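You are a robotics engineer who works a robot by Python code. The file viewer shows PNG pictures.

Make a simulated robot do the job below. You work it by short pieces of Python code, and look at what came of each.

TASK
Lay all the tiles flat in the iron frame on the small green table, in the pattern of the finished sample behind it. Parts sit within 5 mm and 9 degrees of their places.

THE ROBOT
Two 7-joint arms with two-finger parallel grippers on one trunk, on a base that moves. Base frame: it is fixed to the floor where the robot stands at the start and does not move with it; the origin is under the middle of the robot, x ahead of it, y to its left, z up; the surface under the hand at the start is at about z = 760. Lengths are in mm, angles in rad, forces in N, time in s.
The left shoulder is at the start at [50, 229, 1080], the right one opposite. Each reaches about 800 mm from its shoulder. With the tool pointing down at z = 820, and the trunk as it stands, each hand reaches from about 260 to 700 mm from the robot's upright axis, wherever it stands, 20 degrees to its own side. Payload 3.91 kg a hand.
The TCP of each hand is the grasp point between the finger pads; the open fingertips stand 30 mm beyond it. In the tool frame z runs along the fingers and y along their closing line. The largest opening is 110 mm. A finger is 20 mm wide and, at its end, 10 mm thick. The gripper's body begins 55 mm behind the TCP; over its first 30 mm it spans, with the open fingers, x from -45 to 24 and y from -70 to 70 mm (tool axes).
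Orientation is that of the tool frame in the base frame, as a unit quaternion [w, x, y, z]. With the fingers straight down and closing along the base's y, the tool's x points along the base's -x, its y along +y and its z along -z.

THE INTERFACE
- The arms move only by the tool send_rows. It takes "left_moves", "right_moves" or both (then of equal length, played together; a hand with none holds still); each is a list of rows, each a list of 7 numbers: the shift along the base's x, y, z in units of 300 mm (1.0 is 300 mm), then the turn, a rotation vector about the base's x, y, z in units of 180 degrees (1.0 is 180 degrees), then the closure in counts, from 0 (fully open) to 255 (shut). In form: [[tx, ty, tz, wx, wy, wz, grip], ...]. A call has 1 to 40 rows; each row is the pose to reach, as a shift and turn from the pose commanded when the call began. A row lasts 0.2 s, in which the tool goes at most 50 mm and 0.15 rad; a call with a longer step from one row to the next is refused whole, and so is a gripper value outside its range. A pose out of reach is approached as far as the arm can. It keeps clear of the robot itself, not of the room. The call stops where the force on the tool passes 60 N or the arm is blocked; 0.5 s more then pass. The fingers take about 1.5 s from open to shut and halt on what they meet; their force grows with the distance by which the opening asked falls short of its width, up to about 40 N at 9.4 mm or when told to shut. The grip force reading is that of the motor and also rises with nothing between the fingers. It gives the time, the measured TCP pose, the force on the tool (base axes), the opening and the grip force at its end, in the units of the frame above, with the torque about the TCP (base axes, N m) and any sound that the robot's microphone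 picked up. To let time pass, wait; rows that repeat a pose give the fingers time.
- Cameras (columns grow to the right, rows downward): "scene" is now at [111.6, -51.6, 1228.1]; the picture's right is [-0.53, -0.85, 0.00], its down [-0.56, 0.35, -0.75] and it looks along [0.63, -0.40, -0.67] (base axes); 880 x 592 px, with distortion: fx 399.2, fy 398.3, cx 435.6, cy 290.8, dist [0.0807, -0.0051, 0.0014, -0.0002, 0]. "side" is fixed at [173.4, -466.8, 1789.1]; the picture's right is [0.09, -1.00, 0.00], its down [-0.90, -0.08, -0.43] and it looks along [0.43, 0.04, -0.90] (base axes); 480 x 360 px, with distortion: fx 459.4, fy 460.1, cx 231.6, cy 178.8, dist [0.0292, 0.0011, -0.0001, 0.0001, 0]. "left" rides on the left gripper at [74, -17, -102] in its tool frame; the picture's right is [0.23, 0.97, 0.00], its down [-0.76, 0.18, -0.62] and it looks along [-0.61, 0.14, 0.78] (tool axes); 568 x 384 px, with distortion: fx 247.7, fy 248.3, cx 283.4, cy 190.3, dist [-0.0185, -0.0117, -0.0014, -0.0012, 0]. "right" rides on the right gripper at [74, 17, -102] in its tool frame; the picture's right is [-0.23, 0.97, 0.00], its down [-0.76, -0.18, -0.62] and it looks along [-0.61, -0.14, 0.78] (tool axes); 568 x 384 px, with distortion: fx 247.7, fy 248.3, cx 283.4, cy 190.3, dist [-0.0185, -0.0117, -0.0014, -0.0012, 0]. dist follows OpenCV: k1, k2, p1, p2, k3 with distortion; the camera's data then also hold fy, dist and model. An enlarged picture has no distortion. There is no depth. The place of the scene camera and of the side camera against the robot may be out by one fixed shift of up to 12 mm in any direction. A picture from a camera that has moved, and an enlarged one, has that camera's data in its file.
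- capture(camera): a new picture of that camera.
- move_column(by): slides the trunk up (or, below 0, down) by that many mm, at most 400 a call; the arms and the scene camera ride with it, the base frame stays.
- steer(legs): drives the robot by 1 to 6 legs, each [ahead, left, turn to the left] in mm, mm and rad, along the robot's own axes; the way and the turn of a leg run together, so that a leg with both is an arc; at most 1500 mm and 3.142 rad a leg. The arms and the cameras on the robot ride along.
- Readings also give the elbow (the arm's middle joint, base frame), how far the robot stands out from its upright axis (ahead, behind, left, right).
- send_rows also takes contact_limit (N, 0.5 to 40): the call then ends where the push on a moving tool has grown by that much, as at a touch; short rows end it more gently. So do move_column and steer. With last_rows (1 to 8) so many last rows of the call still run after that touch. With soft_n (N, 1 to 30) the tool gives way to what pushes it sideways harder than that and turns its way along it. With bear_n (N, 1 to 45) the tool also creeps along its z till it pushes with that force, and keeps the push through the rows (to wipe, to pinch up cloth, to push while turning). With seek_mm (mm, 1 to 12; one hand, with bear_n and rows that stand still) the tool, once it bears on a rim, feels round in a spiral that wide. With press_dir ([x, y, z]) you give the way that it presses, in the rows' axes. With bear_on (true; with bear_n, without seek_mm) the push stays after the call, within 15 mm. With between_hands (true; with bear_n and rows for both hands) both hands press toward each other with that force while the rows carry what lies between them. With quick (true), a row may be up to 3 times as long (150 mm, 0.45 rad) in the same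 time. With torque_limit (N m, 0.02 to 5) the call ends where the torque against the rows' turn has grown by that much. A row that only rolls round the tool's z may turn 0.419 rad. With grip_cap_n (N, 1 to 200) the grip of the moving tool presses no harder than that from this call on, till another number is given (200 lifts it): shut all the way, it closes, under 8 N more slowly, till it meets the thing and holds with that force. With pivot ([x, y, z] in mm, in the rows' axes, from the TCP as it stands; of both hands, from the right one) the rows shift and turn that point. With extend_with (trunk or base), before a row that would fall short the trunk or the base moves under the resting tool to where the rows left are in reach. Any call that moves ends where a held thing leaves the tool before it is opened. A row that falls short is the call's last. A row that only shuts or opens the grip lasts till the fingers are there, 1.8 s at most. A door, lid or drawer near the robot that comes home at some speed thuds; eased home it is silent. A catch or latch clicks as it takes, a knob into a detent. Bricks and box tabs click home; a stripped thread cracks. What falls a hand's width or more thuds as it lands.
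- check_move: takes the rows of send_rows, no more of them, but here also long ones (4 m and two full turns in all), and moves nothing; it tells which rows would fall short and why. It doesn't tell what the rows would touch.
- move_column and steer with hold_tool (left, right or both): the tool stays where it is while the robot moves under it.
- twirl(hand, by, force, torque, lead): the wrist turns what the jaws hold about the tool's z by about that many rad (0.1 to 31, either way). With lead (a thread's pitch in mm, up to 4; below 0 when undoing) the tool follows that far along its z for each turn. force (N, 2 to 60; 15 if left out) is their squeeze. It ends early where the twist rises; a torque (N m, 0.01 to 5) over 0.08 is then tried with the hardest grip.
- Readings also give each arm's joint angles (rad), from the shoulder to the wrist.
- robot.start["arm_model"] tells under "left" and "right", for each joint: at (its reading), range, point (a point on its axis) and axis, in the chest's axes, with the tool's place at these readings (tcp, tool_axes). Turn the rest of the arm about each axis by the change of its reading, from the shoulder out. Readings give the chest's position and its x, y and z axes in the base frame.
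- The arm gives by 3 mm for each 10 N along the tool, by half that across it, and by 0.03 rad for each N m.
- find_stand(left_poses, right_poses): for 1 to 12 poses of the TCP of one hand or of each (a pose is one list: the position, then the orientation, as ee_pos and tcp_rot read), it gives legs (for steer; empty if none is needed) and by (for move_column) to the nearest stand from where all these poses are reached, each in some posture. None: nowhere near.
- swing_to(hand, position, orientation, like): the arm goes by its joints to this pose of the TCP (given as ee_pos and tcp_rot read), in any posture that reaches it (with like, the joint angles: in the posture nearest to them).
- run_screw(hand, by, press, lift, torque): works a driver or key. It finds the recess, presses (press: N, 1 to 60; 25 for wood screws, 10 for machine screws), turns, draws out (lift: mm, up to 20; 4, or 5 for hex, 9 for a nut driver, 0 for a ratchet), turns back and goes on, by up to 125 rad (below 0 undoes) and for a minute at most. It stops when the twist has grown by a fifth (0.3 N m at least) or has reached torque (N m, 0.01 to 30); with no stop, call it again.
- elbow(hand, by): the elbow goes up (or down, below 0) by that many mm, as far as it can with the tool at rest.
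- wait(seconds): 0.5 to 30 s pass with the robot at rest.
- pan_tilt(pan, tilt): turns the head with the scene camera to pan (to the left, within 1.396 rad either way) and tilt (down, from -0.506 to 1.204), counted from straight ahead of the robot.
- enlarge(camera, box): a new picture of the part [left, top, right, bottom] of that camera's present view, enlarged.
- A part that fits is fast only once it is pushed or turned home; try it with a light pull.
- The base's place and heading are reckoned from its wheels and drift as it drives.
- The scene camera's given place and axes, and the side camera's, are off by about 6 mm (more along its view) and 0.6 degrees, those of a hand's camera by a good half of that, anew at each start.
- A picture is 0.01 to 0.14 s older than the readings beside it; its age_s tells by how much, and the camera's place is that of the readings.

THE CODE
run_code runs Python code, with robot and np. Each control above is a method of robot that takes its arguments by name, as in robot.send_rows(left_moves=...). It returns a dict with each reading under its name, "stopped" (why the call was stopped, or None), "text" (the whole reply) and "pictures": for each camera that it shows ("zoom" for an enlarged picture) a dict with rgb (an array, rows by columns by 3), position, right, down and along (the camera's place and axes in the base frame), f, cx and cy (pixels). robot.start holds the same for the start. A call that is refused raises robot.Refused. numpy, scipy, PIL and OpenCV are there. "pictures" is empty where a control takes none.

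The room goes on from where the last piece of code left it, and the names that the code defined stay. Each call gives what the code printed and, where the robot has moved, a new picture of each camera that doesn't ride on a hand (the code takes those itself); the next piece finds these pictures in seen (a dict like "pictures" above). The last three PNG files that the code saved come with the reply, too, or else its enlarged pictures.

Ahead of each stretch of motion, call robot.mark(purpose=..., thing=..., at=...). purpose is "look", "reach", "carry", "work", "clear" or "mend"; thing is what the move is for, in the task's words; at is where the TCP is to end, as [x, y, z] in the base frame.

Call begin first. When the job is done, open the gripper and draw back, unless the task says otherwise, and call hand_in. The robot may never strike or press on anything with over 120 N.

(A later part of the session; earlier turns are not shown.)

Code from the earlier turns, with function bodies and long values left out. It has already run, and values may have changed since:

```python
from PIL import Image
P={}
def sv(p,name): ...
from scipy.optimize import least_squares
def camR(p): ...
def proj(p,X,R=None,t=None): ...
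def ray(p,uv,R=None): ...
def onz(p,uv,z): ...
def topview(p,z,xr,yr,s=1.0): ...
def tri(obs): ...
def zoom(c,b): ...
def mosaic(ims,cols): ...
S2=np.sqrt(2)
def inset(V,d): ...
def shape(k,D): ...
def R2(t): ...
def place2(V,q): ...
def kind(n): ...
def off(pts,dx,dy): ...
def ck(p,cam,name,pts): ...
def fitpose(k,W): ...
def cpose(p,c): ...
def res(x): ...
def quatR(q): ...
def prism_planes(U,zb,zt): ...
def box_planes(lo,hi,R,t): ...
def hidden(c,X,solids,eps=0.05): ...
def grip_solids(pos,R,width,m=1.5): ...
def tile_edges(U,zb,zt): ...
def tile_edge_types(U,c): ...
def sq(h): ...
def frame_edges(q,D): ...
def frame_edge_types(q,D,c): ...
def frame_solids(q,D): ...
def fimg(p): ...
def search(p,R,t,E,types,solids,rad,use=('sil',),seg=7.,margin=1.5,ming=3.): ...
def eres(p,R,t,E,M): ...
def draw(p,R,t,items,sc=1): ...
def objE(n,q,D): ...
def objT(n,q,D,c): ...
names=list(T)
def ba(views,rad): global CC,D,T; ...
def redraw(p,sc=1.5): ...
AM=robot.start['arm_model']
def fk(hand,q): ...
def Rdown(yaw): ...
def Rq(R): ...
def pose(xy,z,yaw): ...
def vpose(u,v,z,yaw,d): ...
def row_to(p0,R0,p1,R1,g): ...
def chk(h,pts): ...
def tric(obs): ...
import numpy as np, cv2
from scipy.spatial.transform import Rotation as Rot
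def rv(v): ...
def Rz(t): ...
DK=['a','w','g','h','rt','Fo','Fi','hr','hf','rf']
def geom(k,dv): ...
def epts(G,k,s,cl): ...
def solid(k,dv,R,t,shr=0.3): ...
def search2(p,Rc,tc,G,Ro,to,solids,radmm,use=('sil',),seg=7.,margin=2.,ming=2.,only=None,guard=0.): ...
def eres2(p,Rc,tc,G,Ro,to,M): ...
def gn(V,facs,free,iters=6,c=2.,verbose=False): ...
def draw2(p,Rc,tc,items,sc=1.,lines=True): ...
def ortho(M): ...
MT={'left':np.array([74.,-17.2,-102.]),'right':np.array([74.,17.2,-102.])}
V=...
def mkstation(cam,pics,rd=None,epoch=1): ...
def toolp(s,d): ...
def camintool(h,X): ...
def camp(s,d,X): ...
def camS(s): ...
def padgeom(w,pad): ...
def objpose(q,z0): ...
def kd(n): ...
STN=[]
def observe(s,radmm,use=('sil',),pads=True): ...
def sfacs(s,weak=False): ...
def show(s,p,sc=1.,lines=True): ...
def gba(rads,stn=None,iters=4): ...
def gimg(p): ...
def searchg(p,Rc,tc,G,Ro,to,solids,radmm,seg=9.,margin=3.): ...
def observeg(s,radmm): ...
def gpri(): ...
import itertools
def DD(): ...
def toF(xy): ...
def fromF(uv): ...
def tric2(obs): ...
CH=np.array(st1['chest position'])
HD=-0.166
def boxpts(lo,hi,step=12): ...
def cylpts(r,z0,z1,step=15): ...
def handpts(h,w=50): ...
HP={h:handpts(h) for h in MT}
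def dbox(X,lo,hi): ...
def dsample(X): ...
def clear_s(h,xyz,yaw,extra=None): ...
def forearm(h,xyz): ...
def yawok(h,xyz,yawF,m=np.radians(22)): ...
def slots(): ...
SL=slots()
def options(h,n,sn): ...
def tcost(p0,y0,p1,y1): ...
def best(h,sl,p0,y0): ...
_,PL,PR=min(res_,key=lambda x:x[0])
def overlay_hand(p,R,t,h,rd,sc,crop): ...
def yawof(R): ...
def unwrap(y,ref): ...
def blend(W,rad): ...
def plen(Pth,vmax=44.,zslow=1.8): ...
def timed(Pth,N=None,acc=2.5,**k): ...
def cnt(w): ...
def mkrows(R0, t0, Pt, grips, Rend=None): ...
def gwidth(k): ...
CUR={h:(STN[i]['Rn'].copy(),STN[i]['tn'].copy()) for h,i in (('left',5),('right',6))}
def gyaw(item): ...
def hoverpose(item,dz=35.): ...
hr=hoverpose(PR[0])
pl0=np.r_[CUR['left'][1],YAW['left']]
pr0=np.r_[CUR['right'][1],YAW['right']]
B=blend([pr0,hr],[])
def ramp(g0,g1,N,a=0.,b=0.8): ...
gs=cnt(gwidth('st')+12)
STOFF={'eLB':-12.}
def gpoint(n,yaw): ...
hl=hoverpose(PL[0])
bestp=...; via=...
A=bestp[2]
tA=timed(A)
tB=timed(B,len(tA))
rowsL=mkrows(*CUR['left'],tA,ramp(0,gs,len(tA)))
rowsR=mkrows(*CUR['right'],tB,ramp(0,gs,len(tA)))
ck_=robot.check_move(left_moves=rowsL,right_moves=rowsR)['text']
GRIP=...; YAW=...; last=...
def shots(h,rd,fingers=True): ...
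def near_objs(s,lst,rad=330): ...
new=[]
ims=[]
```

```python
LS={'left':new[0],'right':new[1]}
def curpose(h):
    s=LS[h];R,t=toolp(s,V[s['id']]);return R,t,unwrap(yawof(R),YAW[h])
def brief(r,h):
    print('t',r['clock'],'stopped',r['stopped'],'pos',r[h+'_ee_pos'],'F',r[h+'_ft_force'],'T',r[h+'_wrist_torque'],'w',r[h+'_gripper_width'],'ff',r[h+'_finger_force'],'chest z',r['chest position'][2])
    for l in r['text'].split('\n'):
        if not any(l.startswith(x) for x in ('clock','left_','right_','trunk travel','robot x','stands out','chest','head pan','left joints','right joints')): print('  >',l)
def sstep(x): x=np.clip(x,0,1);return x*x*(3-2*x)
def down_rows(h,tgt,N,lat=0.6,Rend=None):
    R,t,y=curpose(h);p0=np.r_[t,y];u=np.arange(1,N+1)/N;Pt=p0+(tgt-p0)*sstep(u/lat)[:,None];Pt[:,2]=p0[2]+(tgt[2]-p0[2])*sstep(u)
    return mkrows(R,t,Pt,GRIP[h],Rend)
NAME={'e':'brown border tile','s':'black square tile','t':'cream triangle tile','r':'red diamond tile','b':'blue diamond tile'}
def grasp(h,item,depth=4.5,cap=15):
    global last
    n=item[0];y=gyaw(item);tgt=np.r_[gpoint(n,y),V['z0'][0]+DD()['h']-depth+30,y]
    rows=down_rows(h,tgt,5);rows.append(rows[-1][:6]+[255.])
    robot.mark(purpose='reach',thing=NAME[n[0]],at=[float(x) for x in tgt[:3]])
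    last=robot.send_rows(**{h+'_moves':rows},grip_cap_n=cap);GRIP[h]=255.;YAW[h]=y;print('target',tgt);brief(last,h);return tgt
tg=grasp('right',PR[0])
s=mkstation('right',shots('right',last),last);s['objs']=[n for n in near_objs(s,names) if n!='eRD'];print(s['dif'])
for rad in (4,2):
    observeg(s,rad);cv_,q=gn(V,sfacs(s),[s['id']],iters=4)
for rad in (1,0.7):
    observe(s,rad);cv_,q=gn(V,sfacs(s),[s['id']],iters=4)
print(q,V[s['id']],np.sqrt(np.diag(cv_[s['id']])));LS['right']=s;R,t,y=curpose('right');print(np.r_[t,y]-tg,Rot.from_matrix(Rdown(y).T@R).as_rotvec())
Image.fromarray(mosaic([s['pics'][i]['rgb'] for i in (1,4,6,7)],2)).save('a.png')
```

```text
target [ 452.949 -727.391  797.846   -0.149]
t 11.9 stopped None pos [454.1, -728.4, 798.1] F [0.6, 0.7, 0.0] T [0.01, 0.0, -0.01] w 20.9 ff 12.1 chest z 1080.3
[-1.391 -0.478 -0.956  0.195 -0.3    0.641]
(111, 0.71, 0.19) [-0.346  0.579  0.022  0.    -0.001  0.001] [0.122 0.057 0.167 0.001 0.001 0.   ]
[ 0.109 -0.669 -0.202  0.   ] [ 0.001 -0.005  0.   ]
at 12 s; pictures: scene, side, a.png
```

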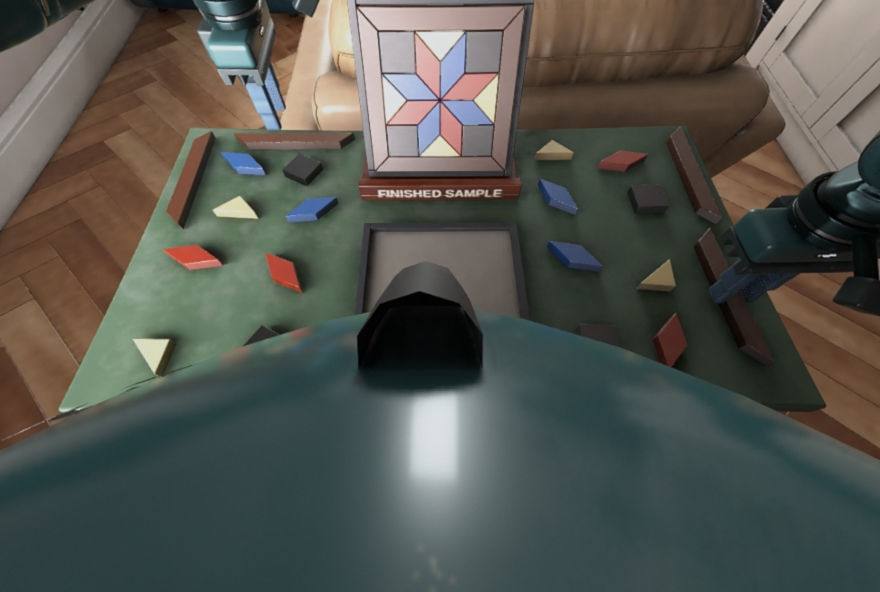

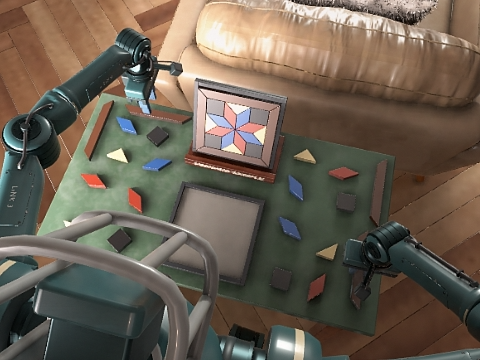

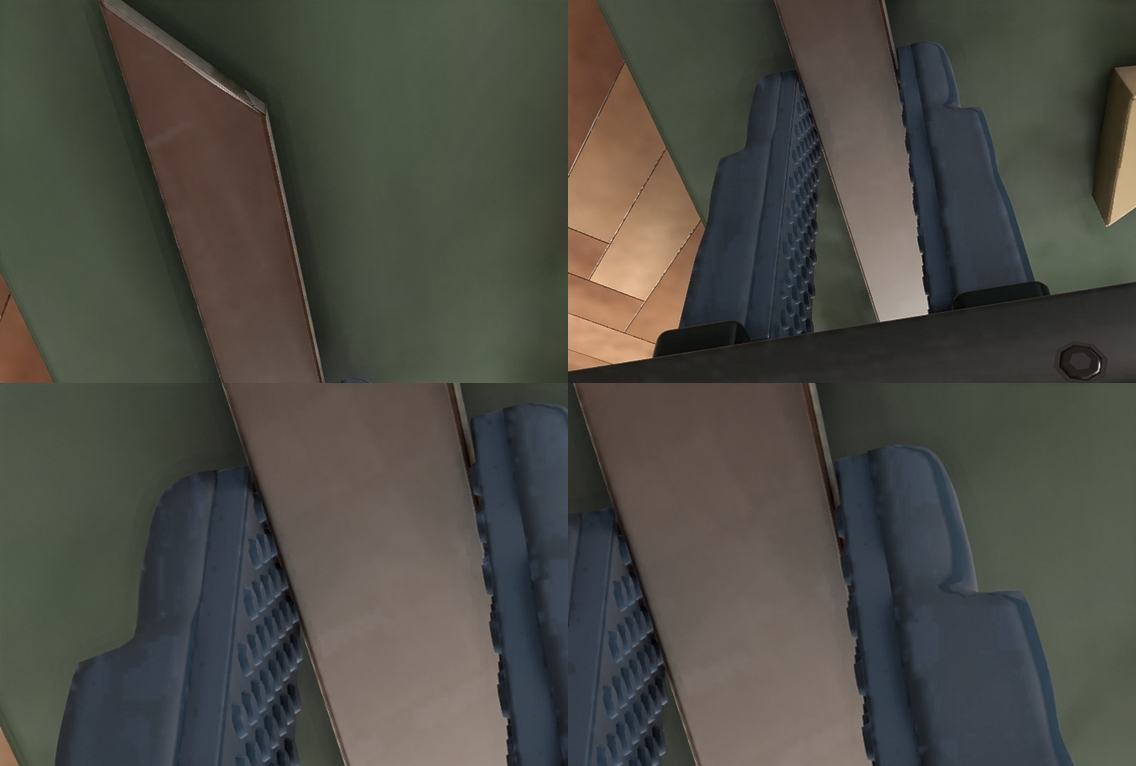

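```python
def base(n): return n[1:4] if n[0] in 'PGH' and n!='F' else n
def kd(n): return 'F' if n=='F' else kind(base(n))
def opose(n,q,dv,z0): return Rz(q[2]),np.array([q[0],q[1],z0[0]+(dv[8] if n[0]=='P' else 0)])
def heldpose(H0,d): return rv(d[3:])@H0[0],H0[1]+d[:3]
HELD={};COV={};PLACED=[];ONT=[n for n in names if n!='F']
def solids_for(s,m):
    dv=V['dims'];sol=list(s.get('extra',[]))
    if s['cam'] in MT:
        R,t=toolp(s,V[s['id']]);sol+=grip_solids(t,R,s['w'],m)
        if s.get('held'):
            n,H0=s['held'];Rh,th_=heldpose(H0,V[s['id']+'h']);d=dict(DD());d['g']=d['g']-2*m
            sol.append(tuple(x for x in solid(kd(n),np.array([d[k] for k in DK]),R@Rh,t+R@th_)[0]))
    return sol
def observe(s,radmm,use=('sil',),pads=True,objs=None,hrad=None):
    Rc,tc=camS(s);dv=V['dims'];sol=solids_for(s,1.2+radmm*0.6)+solid('F',dv,*opose('F',V['F'],dv,V['z0']),shr=0.45)
    ps={n:solid(kd(n),dv,*opose(n,V[n],dv,V['z0'])) for n in s['objs'] if n[0]=='P'}
    s['obs']=[];s['pobs']=[];s['hobs']=[]
    for n in (objs or s['objs']):
        so=sol+[x for k in ps if k!=n for x in ps[k]]
        for p in s['pics']:
            M=search2(p,Rc,tc,geom(kd(n),dv),*opose(n,V[n],dv,V['z0']),so,radmm,use=use,seg=(7 if n[0] in 'PG' else 9) if n!='F' else 15)
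            if len(M): s['obs'].append((p,n,M))
    for p in s['pics']:
        if pads and s['cam'] in MT and s['epoch']>0 and p['f']>1000 and not s.get('held') and not s.get('nopad'):
            R,t=camintool(s['cam'],V[s['X']]);M=search2(p,R,t,padgeom(s['w'],V['pad']),np.eye(3),np.zeros(3),[],0.6,use=('sil','int'),seg=3,margin=0.3)
            if len(M): s['pobs'].append((p,M))
        if s.get('held'):
            n,H0=s['held'];R,t=camintool(s['cam'],V[s['X']])
            M=search2(p,R,t,geom(kd(n),dv),*heldpose(H0,V[s['id']+'h']),grip_solids(np.zeros(3),np.eye(3),s['w'],0.8),hrad or min(radmm,0.8),seg=5)
            if len(M): s['hobs'].append((p,M))
def sfacs(s,weak=False):
    fs=[]
    for p,n,M in s['obs']:
        def f(d,X,q,dv,z0,p=p,n=n,M=M): return eres2(p,*camp(s,d,X),geom(kd(n),dv),*opose(n,q,dv,z0),M)
        fs.append((f,[s['id'],s['X'],n,'dims','z0'],True))
    for p,M in s['pobs']:
        def f(X,pad,p=p,M=M): return eres2(p,*camintool(s['cam'],X),padgeom(s['w'],pad),np.eye(3),np.zeros(3),M)
        fs.append((f,[s['X'],'pad'],True))
    if s.get('held'):
        for p,M in s.get('hobs',[]):
            def f(X,d,dv,p=p,M=M): return eres2(p,*camintool(s['cam'],X),geom(kd(s['held'][0]),dv),*heldpose(s['held'][1],d),M)
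            fs.append((f,[s['X'],s['id']+'h','dims'],True))
        fs.append((lambda d:d/np.r_[.5,.5,.15,.004,.004,.01],[s['id']+'h'],False))
    if s['cam'] in MT and not weak: sg=np.r_[.5,.5,.5,.0012,.0012,.0012] if s['epoch']>0 else np.r_[8,8,.6,.0012,.0012,.008]
    else: sg=np.r_[8,8,8,.01,.01,.01]
    fs.append((lambda d,sg=sg:d/sg,[s['id']],False));return fs
def show(s,p,sc=1.,lines=True):
    Rc,tc=camS(s);it=[];dv=V['dims']
    for n in s['objs']:
        M=[m for pp,nn,m in s['obs'] if pp is p and nn==n];it.append((geom(kd(n),dv),*opose(n,V[n],dv,V['z0']),M[0] if M else None))
    if s.get('held'):
        R,t=toolp(s,V[s['id']]);Rh,th_=heldpose(s['held'][1],V[s['id']+'h']);M=[m for pp,m in s['hobs'] if pp is p]
        it.append((geom(kd(s['held'][0]),dv),R@Rh,t+R@th_,M[0] if M else None))
    return draw2(p,Rc,tc,it,sc,lines)
def inhand(s,n):
    # the tile still lies on the table, between the pads
    g='G'+n;R,t=toolp(s,V[s['id']]);V[g]=V[n].copy();ey=R[:2,1];V[g][:2]+=ey*((t[:2]-gpoint(n,yawof(R)))@ey);q0=V[g].copy()
    s['objs']=[o for o in s['objs'] if o!=n]+[g];s['nopad']=True
    for rad in (1.2,0.7):
        observe(s,rad);cv_,q=gn(V,sfacs(s)+[(lambda x:(x-q0)/np.r_[.6,.6,.02],[g],False)],[s['id'],g],iters=4)
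    R,t=toolp(s,V[s['id']]);Ro,to=opose(g,V[g],V['dims'],V['z0']);HELD[s['cam']]=(n,(R.T@Ro,R.T@(to-t)))
    print('in hand',q,'t',HELD[s['cam']][1][1],'depth',round(30-(HELD[s['cam']][1][1][2]-DD()['h']),2),'moved',V[g]-V[n],'tilt',Rot.from_matrix(Rdown(yawof(R)).T@R).as_rotvec()[:2])
    if n in ONT: ONT.remove(n)
def tool_for(h,q,zb,yref):
    # tool pose that puts the held tile at q (world x,y,theta) with its underside at zb
    Rh,th_=HELD[h][1];R=Rz(q[2])@Rh.T;t=np.r_[q[:2],zb]-R@th_;return R,np.r_[t,unwrap(yawof(R),yref)]
def slotq(item,off=(0,0)):
    s=SL[item[1]];return np.r_[fromF(s[:2]+np.array(off)),s[2]+np.radians(item[4])+V['F'][2]]
def tilepts(h):
    n,(Rh,th_)=HELD[h];U=shape(kind(n),DD());X=np.vstack([np.linspace(U[i-1],U[i],8) for i in range(len(U))]);return np.c_[X,np.zeros(len(X))]@Rh.T+th_
def other(h): return 'left' if h=='right' else 'right'
from scipy.spatial import cKDTree
def handgap(h,Pth):
    R,t,y=curpose(other(h));K=cKDTree(HP[other(h)]@R.T+t);return min(K.query(HP[h][::2]@Rdown(p[3]).T+p[:3])[0].min() for p in Pth)
def route(h,p0,p1,up0,up1,zt,extra=None,want=22):
    cands=[None]+[(u,v,f) for u in (40,80,120) for v in (0.6,0.85,1.0,1.15) for f in (0.2,0.5,0.8)];bestp=None;a,b=toF(p0),toF(p1);far=a if a[0]>b[0] else b
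    for cd in cands:
        W=[p0,np.r_[p0[:2],zt,p0[3]]];rad=[(zt-p0[2]-up0,60)]
        if cd is not None: W.append(np.r_[fromF([cd[0],cd[1]*far[1]]),zt,p0[3]+cd[2]*(p1[3]-p0[3])]);rad.append(90)
        if zt-p1[2]>3: W.append(np.r_[p1[:2],zt,p1[3]]);rad.append((60,max(1,zt-p1[2]-up1)))
        W.append(p1);A=blend(W,rad);cs=[clear_s(h,p[:3],p[3],extra) for p in A[::4]]+[clear_s(h,p1[:3],p1[3],extra)];w_=min(want,cs[0]-1,cs[-1]-1);c=min(cs);sc=plen(A)[-1]+max(0,w_-c)*3
        if bestp is None or sc<bestp[0]: bestp=(sc,c,A,cd)
        if cd is None and c>=w_: break
    return bestp
def inward(item):
    s=SL[item[1]];return -s[:2]/np.linalg.norm(s[:2])
def send(h,rows,purpose,thing,at,**k):
    global last
    c=robot.check_move(**{h+'_moves':rows})['text']
    if 'every row is in reach' not in c: raise RuntimeError(c)
    robot.mark(purpose=purpose,thing=thing,at=[float(x) for x in at[:3]]);last=robot.send_rows(**{h+'_moves':rows},**k);brief(last,h)
def carry(h,item,off=0.,above=4.):
    d=DD();R,t,y=curpose(h);p0=np.r_[t,y];zb=V['z0'][0]+d['hf']+d['h']+above
    Re,p1=tool_for(h,slotq(item,inward(item)*off),zb,item[5]+V['F'][2]);sc,c,A,cd=route(h,p0,p1,16,2,p1[2]+14,tilepts(h));gp=handgap(h,A[::6])
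    print('route',cd,'sample gap',round(c),'hand gap',round(gp))
    if c<10 or gp<35: raise RuntimeError('too close')
    rows=mkrows(R,t,timed(A),255.,Re);send(h,rows,'carry',NAME[item[0][0]],p1);YAW[h]=p1[3];return Re,p1
def look(h,rads=(2,1,0.7),objs=None,held=True,free=()):
    s=mkstation(h,shots(h,last),last);s['objs']=near_objs(s,ONT+['F'],260)+PLACED if objs is None else objs
    if held and h in HELD: s['held']=HELD[h];V[s['id']+'h']=np.zeros(6)
    LS[h]=s;fit(s,rads,free);return s
def fit(s,rads,free=()):
    for rad in rads:
        observe(s,rad,pads=False);cv_,q=gn(V,sfacs(s),[s['id']]+([s['id']+'h'] if s.get('held') else []),iters=4)
    print('fit',s['id'],q,V[s['id']],'sd',np.sqrt(np.diag(cv_[s['id']]))[:3],'held',V.get(s['id']+'h'))
def heldq(h):
    s=LS[h];R,t=toolp(s,V[s['id']]);Rh,th_=heldpose(s['held'][1],V[s['id']+'h']);Ro=R@Rh;to=t+R@th_;a=np.arctan2(Ro[1,0],Ro[0,0])
    return np.r_[to[:2],a],to[2]-V['z0'][0]-DD()['hf'],Ro[:2,2]@R2(V['F'][2])
def wrap(a): return (a+np.pi)%(2*np.pi)-np.pi
def report(h,item):
    q,z,tl=heldq(h);sq_=slotq(item);e=np.r_[(q[:2]-sq_[:2])@R2(V['F'][2]),np.degrees(wrap(q[2]-sq_[2]))];print('held vs slot (u,v,deg)',e,'over floor',round(z,2),'lean',tl);return e,z
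SL=slots();inhand(LS['right'],'eRD')
Re,p1=carry('right',PR[0],off=2.)
s=look('right');report('right',PR[0])
Image.fromarray(mosaic([show(s,p) for p in s['pics'][:6]],3)).save('a.png')
Image.fromarray(mosaic([p['rgb'] for p in s['pics'][:6]],3)).save('b.png')
```

```text
in hand (63, 0.4, 0.0) t [-7.838 -0.08  38.353] depth 4.83 moved [ 0.21  -0.754 -0.002] tilt [ 0.001 -0.005]
route None sample gap 64 hand gap 278
Traceback (most recent call last):
  File "code29", line 114, in <module>
    Re,p1=carry('right',PR[0],off=2.)
          ~~~~~^^^^^^^^^^^^^^^^^^^^^^
  File "code29", line 98, in carry
    rows=mkrows(R,t,timed(A),255.,Re);send(h,rows,'carry',NAME[item[0][0]],p1);YAW[h]=p1[3];return Re,p1
                                      ~~~~^^^^^^^^^^^^^^^^^^^^^^^^^^^^^^^^^^^^
  File "code29", line 91, in send
    if 'every row is in reach' not in c: raise RuntimeError(c)
                                         ^^^^^^^^^^^^^^^^^^^^^
RuntimeError: right hand would fall short: row 8, 9, 10 (row 8: joint 1, 2 at its end (1 is at the shoulder); short by 15.0 mm and 0.0 rad; another posture of the arm reaches the last pose; with extend_with the robot looks for a place from which the rows are in reach)
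at 12 s; pictures: scene, side
```

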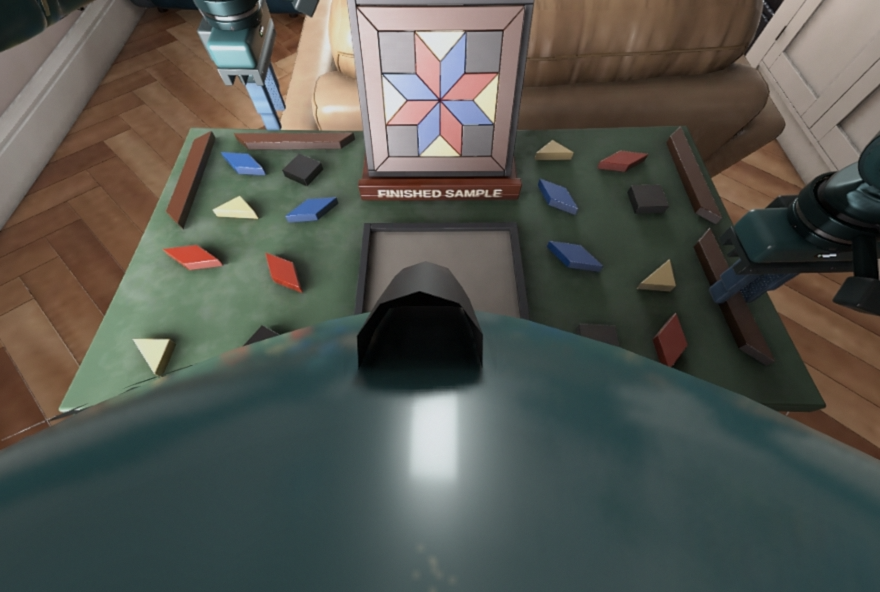

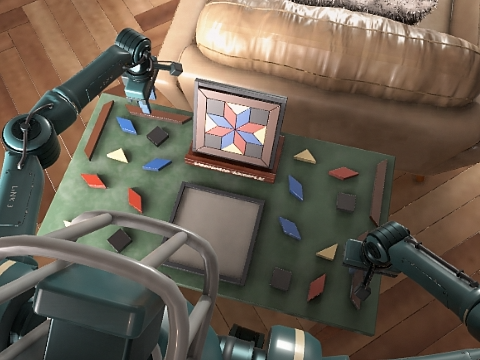

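```python
RC=Rz(HD)
def fkw(h,q,ch=None):
    p,R,ax,pt=fk(h,q);ch=CH if ch is None else ch;return RC@p+ch,RC@R,pt@RC.T+ch
def ik(h,t,R,q0,ez):
    lo,hi=np.array(AM[h]['range']).T
    def f(q):
        p,Rq_,pt=fkw(h,q);return np.r_[p-t,300*Rot.from_matrix(Rq_@R.T).as_rotvec(),0.3*(pt[3,2]-ez)]
    s=least_squares(f,np.clip(q0,lo+1e-3,hi-1e-3),bounds=(lo,hi));return s.x,np.abs(s.fun[:6]).max()
qn=np.array(last['right_joint angles']);print(qn,fkw('right',qn)[0],last['right_ee_pos'])
R,t,y=curpose('right');d=DD();Re,p1=tool_for('right',slotq(PR[0],inward(PR[0])*2),V['z0'][0]+d['hf']+d['h']+4,PR[0][5]+V['F'][2])
for z0_,z1_ in ((880,880),(900,860)):
  qa,e=ik('right',np.r_[t[:2],z0_],R,qn,1190);print('start',qa,e)
  for ez in (960,1000,1040,1080,1120):
    for g3 in (-1.5,):
        qb,e=ik('right',np.r_[p1[:2],z1_],Re,[1.3,0.6,g3,1.8,1.6,-1.4,1.3],ez)
        if e>1: qb,e=ik('right',np.r_[p1[:2],z1_],Re,[1.3,0.6,-g3,1.8,1.6,-1.4,1.3],ez)
        tr=[fkw('right',qa+(qb-qa)*u) for u in np.linspace(0,1,11)]
        print(ez,qb,round(e,2),'z',[int(x[0][2]) for x in tr],'tilt',int(max(np.degrees(np.arccos(-x[1][2,2])) for x in tr)),'mid',toF(tr[5][0]))
```

```text
[-0.754  2.012  0.243  2.108  1.578 -0.932  0.742] [ 452.347 -728.524  798.701] [454.1, -728.4, 798.1]
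start [-0.417  1.987  0.181  2.157  1.755 -1.143  0.655] 1.727506935200965e-13
960 [ 1.091  0.519 -1.101  2.139  1.312 -1.963  1.467] 0.0 z [880, 871, 857, 841, 828, 821, 820, 827, 841, 859, 879] tilt 17 mid [ -31.153 -284.979]
1000 [ 1.248  0.574 -1.267  2.139  1.399 -1.818  1.501] 0.0 z [880, 872, 859, 844, 832, 826, 828, 835, 848, 863, 879] tilt 19 mid [ -25.144 -275.538]
1040 [ 1.409  0.604 -1.437  2.139  1.475 -1.678  1.52 ] 0.0 z [880, 873, 860, 846, 836, 832, 835, 843, 855, 867, 880] tilt 22 mid [ -18.935 -263.985]
1080 [ 1.572  0.61  -1.609  2.139  1.546 -1.539  1.528] 0.0 z [880, 873, 861, 847, 839, 837, 842, 851, 862, 871, 880] tilt 25 mid [ -12.675 -249.654]
1120 [ 1.735  0.593 -1.78   2.139  1.618 -1.401  1.527] 0.0 z [880, 873, 861, 848, 842, 842, 850, 860, 869, 874, 880] tilt 28 mid [  -6.58  -231.951]
start [-0.358  1.971  0.197  2.157  1.79  -1.213  0.642] 3.410605131648481e-13
960 [ 1.089  0.544 -1.169  2.135  1.279 -1.895  1.456] 0.0 z [899, 887, 869, 850, 833, 822, 818, 821, 830, 844, 859] tilt 17 mid [ -29.432 -285.629]
1000 [ 1.25   0.589 -1.34   2.135  1.364 -1.752  1.494] 0.0 z [899, 888, 870, 852, 837, 827, 825, 829, 837, 848, 860] tilt 19 mid [ -23.536 -274.926]
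1040 [ 1.414  0.609 -1.513  2.135  1.44  -1.613  1.518] 0.0 z [899, 888, 871, 854, 840, 832, 832, 837, 844, 852, 860] tilt 22 mid [ -17.406 -261.84 ]
1080 [ 1.578  0.605 -1.685  2.135  1.511 -1.475  1.531] 0.0 z [899, 888, 872, 855, 842, 837, 839, 845, 851, 856, 859] tilt 25 mid [ -11.228 -245.75 ]
1120 [ 1.739  0.578 -1.855  2.135  1.583 -1.335  1.534] 0.0 z [899, 888, 871, 855, 845, 843, 847, 853, 857, 859, 859] tilt 29 mid [  -5.285 -226.103]
at 12 s; pictures: none, as the robot has not moved
```

```python
qa,e=ik('right',np.r_[t[:2],935],R,qn,1200);qb,e=ik('right',np.r_[p1[:2],920],Re,[1.3,0.6,-1.5,1.8,1.6,-1.4,1.3],1060);print(qa,qb,e)
TP=tilepts('right');tr=[fkw('right',qa+(qb-qa)*u) for u in np.linspace(0,1,21)];print('lowest point of the strip',min((TP@x[1].T+x[0])[:,2].min() for x in tr))
A=blend([np.r_[t,y],np.r_[t[:2],935,y]],[]);rows=mkrows(R,t,timed(A,zslow=1.4),255.,R)
send('right',rows,'carry','brown border tile',np.r_[p1[:2],920])
if last['stopped'] is None and last['right_gripper_width']>19:
    last=robot.swing_to(hand='right',position=[float(p1[0]),float(p1[1]),920.],orientation=Rq(Re),like=[float(x) for x in qb]);print(last['text'])
    YAW['right']=p1[3];s=look('right',rads=(2.5,1.5,0.8));report('right',PR[0])
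    Image.fromarray(mosaic([show(s,p) for p in s['pics'][:6]],3)).save('a.png')
```

```text
[-0.256  1.986  0.205  2.145  1.873 -1.294  0.613] [ 1.48   0.594 -1.37   2.135  1.581 -1.738  1.532] 2.8421709430404007e-13
lowest point of the strip 822.276473884646
t 13.8 stopped None pos [453.4, -727.7, 935.3] F [0.7, 0.2, -1.7] T [-0.01, -0.01, -0.01] w 20.9 ff 11.3 chest z 1080.3
Traceback (most recent call last):
  File "code31", line 7, in <module>
    last=robot.swing_to(hand='right',position=[float(p1[0]),float(p1[1]),920.],orientation=Rq(Re),like=[float(x) for x in qb]);print(last['text'])
Refused: it found no way there; nothing moved
at 14 s; pictures: scene, side
```

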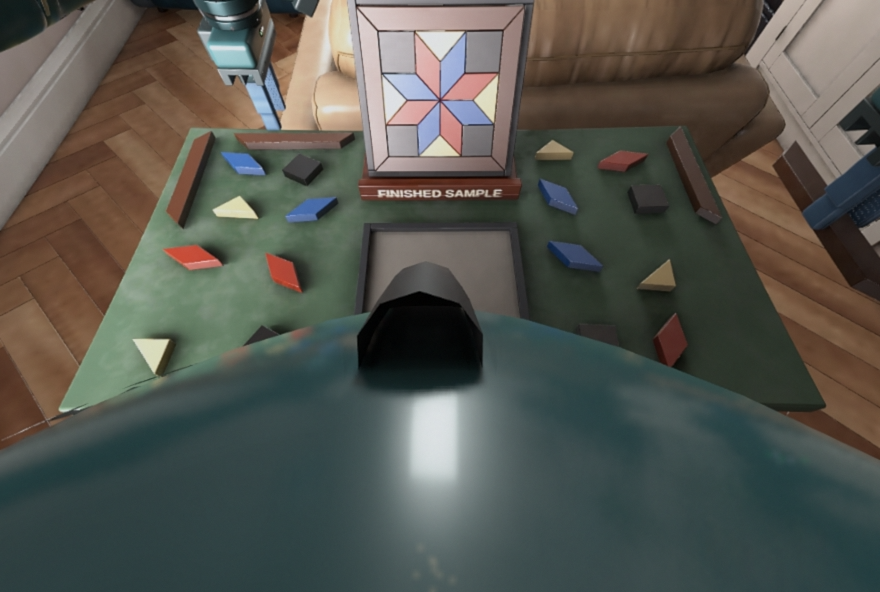

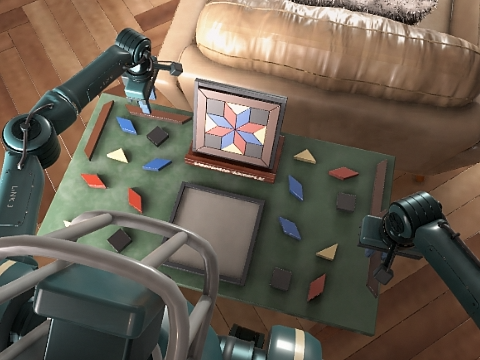

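```python
print(last['text']);qa=np.array(last['right_joint angles'])
for nm,xy,z1 in (('slot',p1[:2],920),('slot',p1[:2],900),('mid',fromF([20,-200]),920),('mid',fromF([20,-200]),900),('out',fromF([10,-280]),920)):
    for ez in (1000,1060,1120,1170):
        qb,e=ik('right',np.r_[xy,z1],Re,[1.3,0.6,-1.5,1.8,1.6,-1.4,1.3],ez)
        tr=[fkw('right',qa+(qb-qa)*u) for u in np.linspace(0,1,21)];X=np.array([x[0] for x in tr]);dl=X[-1]-X[0];dl/=np.linalg.norm(dl);dev=np.linalg.norm((X-X[0])-np.outer((X-X[0])@dl,dl),axis=1).max()
        print(nm,z1,ez,qb,'minz',int(X[:,2].min()),'dev',int(dev),'tilt',int(max(np.degrees(np.arccos(-x[1][2,2])) for x in tr)),'low',int(min((TP@x[1].T+x[0])[:,2].min() for x in tr)))
```

```text
clock: 13.8
left_ee_pos: [832.7, -195.9, 836.7]
left_tcp_rot: [0.001, -0.657, 0.754, 0.0]
left_ft_force: [0.1, 0.1, -0.6]
left_wrist_torque: [0.01, 0.01, -0.03]
left_gripper_width: 33.0
left_finger_force: 0.3
left_joint angles: [1.518, 0.347, -1.688, 0.707, -1.501, 1.445, -1.182]
left_elbow: [566.4, -63.7, 1063.3]
right_ee_pos: [453.4, -727.7, 935.3]
right_tcp_rot: [0.003, 0.075, 0.997, -0.003]
right_ft_force: [0.7, 0.2, -1.7]
right_wrist_torque: [-0.01, -0.01, -0.01]
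right_gripper_width: 20.9
right_finger_force: 11.3
right_joint angles: [-0.265, 1.96, 0.232, 2.15, 1.855, -1.326, 0.625]
right_elbow: [183.2, -842.5, 1193.9]
right joints allow a turn about the tool's z of: [2.618, -3.665]
trunk travel left (down, up): [-300.0, 203.0]
robot x, y, heading: [166.7, -316.9, -0.163]
stands out: [691.0, 295.0, 376.0, 587.0]
chest position: [168.2, -319.5, 1080.3]
chest axes: [[0.9863, -0.1649, 0.0], [0.1649, 0.9863, 0.0003], [-0.0001, -0.0003, 1.0]]
head pan, tilt: [0.002, 1.052]
slot 920 1000 [ 1.245  0.527 -1.122  2.135  1.466 -1.954  1.521] minz 871 dev 60 tilt 19 low 811
slot 920 1060 [ 1.48   0.594 -1.37   2.135  1.581 -1.738  1.532] minz 881 dev 49 tilt 23 low 823
slot 920 1120 [ 1.725  0.609 -1.629  2.135  1.688 -1.53   1.518] minz 889 dev 41 tilt 27 low 834
slot 920 1170 [ 1.929  0.58  -1.844  2.135  1.784 -1.356  1.489] minz 895 dev 35 tilt 31 low 843
slot 900 1000 [ 1.246  0.553 -1.194  2.139  1.433 -1.885  1.51 ] minz 861 dev 63 tilt 19 low 802
slot 900 1060 [ 1.485  0.605 -1.447  2.139  1.546 -1.673  1.527] minz 871 dev 52 tilt 22 low 813
slot 900 1120 [ 1.73   0.604 -1.704  2.139  1.653 -1.465  1.521] minz 880 dev 43 tilt 27 low 824
slot 900 1170 [ 1.931  0.563 -1.916  2.139  1.749 -1.289  1.498] minz 887 dev 37 tilt 32 low 834
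mid 920 1000 [ 1.124  0.876 -0.938  2.141  1.469 -1.951  1.152] minz 889 dev 44 tilt 11 low 840
mid 920 1060 [ 1.438  0.968 -1.312  2.141  1.582 -1.736  1.162] minz 892 dev 40 tilt 14 low 843
mid 920 1120 [ 1.798  0.978 -1.729  2.141  1.689 -1.528  1.149] minz 893 dev 38 tilt 19 low 844
mid 920 1170 [ 2.079  0.923 -2.058  2.141  1.783 -1.354  1.12 ] minz 892 dev 37 tilt 24 low 845
mid 900 1000 [ 1.117  0.902 -1.005  2.146  1.435 -1.883  1.141] minz 877 dev 50 tilt 10 low 828
mid 900 1060 [ 1.444  0.978 -1.39   2.146  1.547 -1.671  1.158] minz 880 dev 45 tilt 14 low 831
mid 900 1120 [ 1.805  0.973 -1.807  2.146  1.653 -1.464  1.152] minz 881 dev 42 tilt 19 low 832
mid 900 1170 [ 2.075  0.906 -2.126  2.146  1.748 -1.287  1.128] minz 882 dev 39 tilt 24 low 833
out 920 1000 [ 0.919  1.098 -0.697  2.16   1.476 -1.95   0.915] minz 905 dev 32 tilt 5 low 862
out 920 1060 [ 1.349  1.222 -1.212  2.16   1.586 -1.734  0.924] minz 903 dev 33 tilt 8 low 860
out 920 1120 [ 1.951  1.225 -1.896  2.16   1.69  -1.527  0.91 ] minz 897 dev 37 tilt 14 low 854
out 920 1170 [ 2.335  1.134 -2.351  2.16   1.782 -1.353  0.88 ] minz 891 dev 39 tilt 20 low 847
at 14 s; pictures: none, as the robot has not moved
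```

```python
ok=False
for xy,z1,ez in ((fromF([10,-200]),905,1060),(fromF([5,-280]),915,1050),(fromF([5,-280]),915,1010)):
    qb,e=ik('right',np.r_[xy,z1],Re,[1.3,0.6,-1.5,1.8,1.6,-1.4,1.3],ez)
    try:
        robot.mark(purpose='carry',thing='brown border tile',at=[float(p1[0]),float(p1[1]),float(p1[2])])
        last=robot.swing_to(hand='right',position=[float(xy[0]),float(xy[1]),float(z1)],orientation=Rq(Re),like=[float(x) for x in qb]);print(qb,last['text']);ok=True;break
    except robot.Refused as ex: print('refused',toF(xy),ez,ex)
if ok:
    s=look('right',rads=(2.5,1.5,0.8));report('right',PR[0])
    Image.fromarray(mosaic([show(s,p) for p in s['pics'][:6]],3)).save('a.png')
```

```text
refused [  10. -200.] 1060 it found no way there; nothing moved
[ 1.25   1.223 -1.117  2.18   1.563 -1.753  0.93 ] clock: 17.6
left_ee_pos: [832.7, -195.7, 836.4]
left_tcp_rot: [0.001, -0.658, 0.753, 0.0]
left_ft_force: [0.5, 0.1, -0.4]
left_wrist_torque: [-0.06, 0.03, 0.0]
left_gripper_width: 33.0
left_finger_force: 0.1
left_joint angles: [1.531, 0.344, -1.73, 0.705, -1.464, 1.429, -1.183]
left_elbow: [565.5, -65.4, 1069.4]
right_ee_pos: [477.0, -666.5, 914.8]
right_tcp_rot: [0.001, 0.084, 0.996, 0.001]
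right_ft_force: [-0.3, 0.2, -0.9]
right_wrist_torque: [-0.02, 0.03, -0.02]
right_gripper_width: 20.9
right_finger_force: 12.1
right_joint angles: [1.203, 1.218, -1.066, 2.182, 1.555, -1.768, 0.932]
right_elbow: [250.3, -852.2, 1044.9]
trunk travel left (down, up): [-300.0, 203.0]
robot x, y, heading: [166.7, -316.9, -0.163]
stands out: [691.0, 295.0, 377.0, 582.0]
chest position: [169.4, -319.6, 1080.8]
chest axes: [[0.9863, -0.1648, 0.0], [0.1648, 0.9863, 0.0001], [0.0, -0.0001, 1.0]]
head pan, tilt: [0.002, 1.052]
fit S10 (153, 0.8, 0.1) [-0.433  0.098 -0.93   0.001 -0.001  0.   ] sd [0.101 0.121 0.146] held [-0.039  0.066  0.095  0.004 -0.002 -0.   ]
held vs slot (u,v,deg) [  12.824 -196.541   -0.249] over floor 107.92 lean [0.    0.002]
at 18 s; pictures: scene, side, a.png
```

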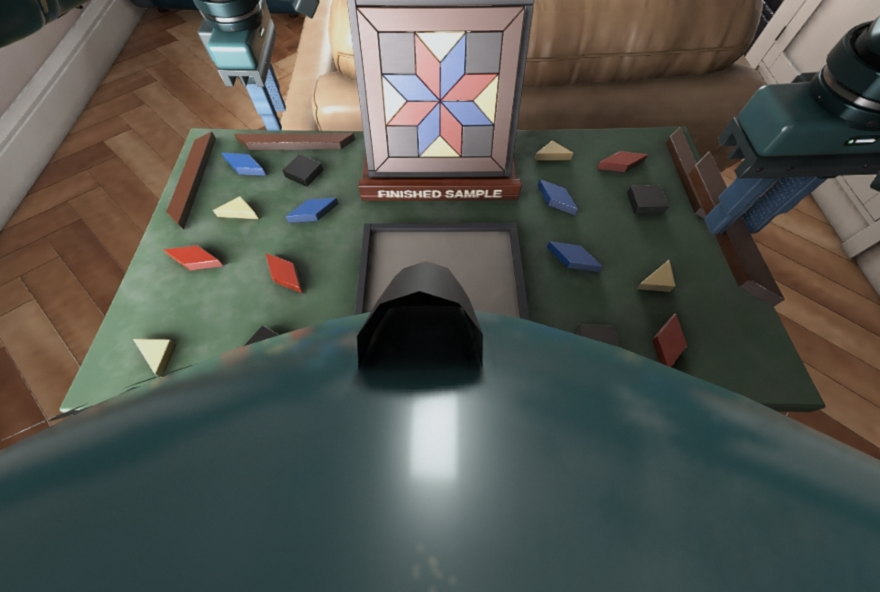

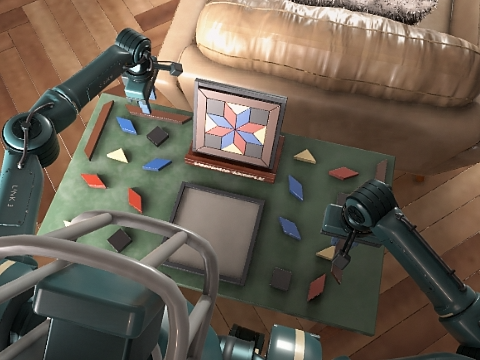

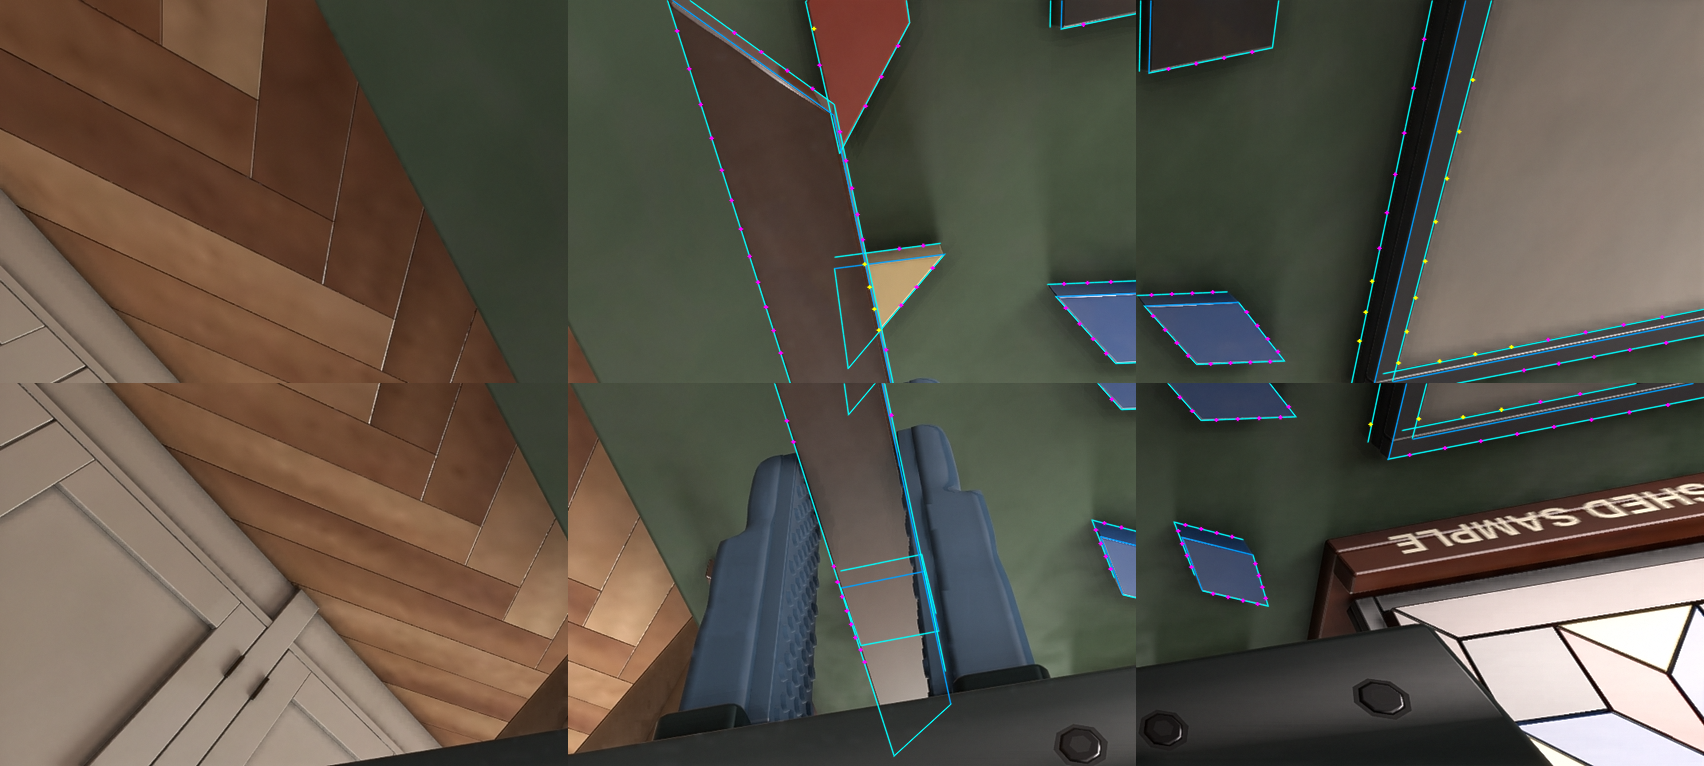

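```python
R,t,y=curpose('right');A=blend([np.r_[t,y],np.r_[p1[:2],p1[2]+30,p1[3]],p1],[(90,26)]);rows=mkrows(R,t,timed(A),255.,Re)
send('right',rows,'carry','brown border tile',p1);print(last['right_joint angles'])
s=look('right',rads=(2.5,1.5,0.8));report('right',PR[0])
Image.fromarray(mosaic([show(s,p) for p in s['pics'][:6]],3)).save('a.png')
Image.fromarray(mosaic([p['rgb'] for p in s['pics'][:6]],3)).save('b.png')
```

```text
t 19.6 stopped None pos [496.3, -467.7, 824.5] F [0.2, -0.3, -0.7] T [0.03, 0.04, 0.0] w 20.9 ff 11.9 chest z 1078.8
[1.183, 0.597, -1.391, 2.119, 1.272, -1.698, 1.468]
fit S11 (115, 0.57, 0.05) [-0.371 -0.21  -1.081 -0.002  0.001  0.001] sd [0.072 0.051 0.028] held [-0.026  0.049 -0.086 -0.004  0.001  0.   ]
held vs slot (u,v,deg) [-0.882  2.073  0.18 ] over floor 17.55 lean [ 0.004 -0.003]
at 20 s; pictures: scene, side, a.png, b.png
```

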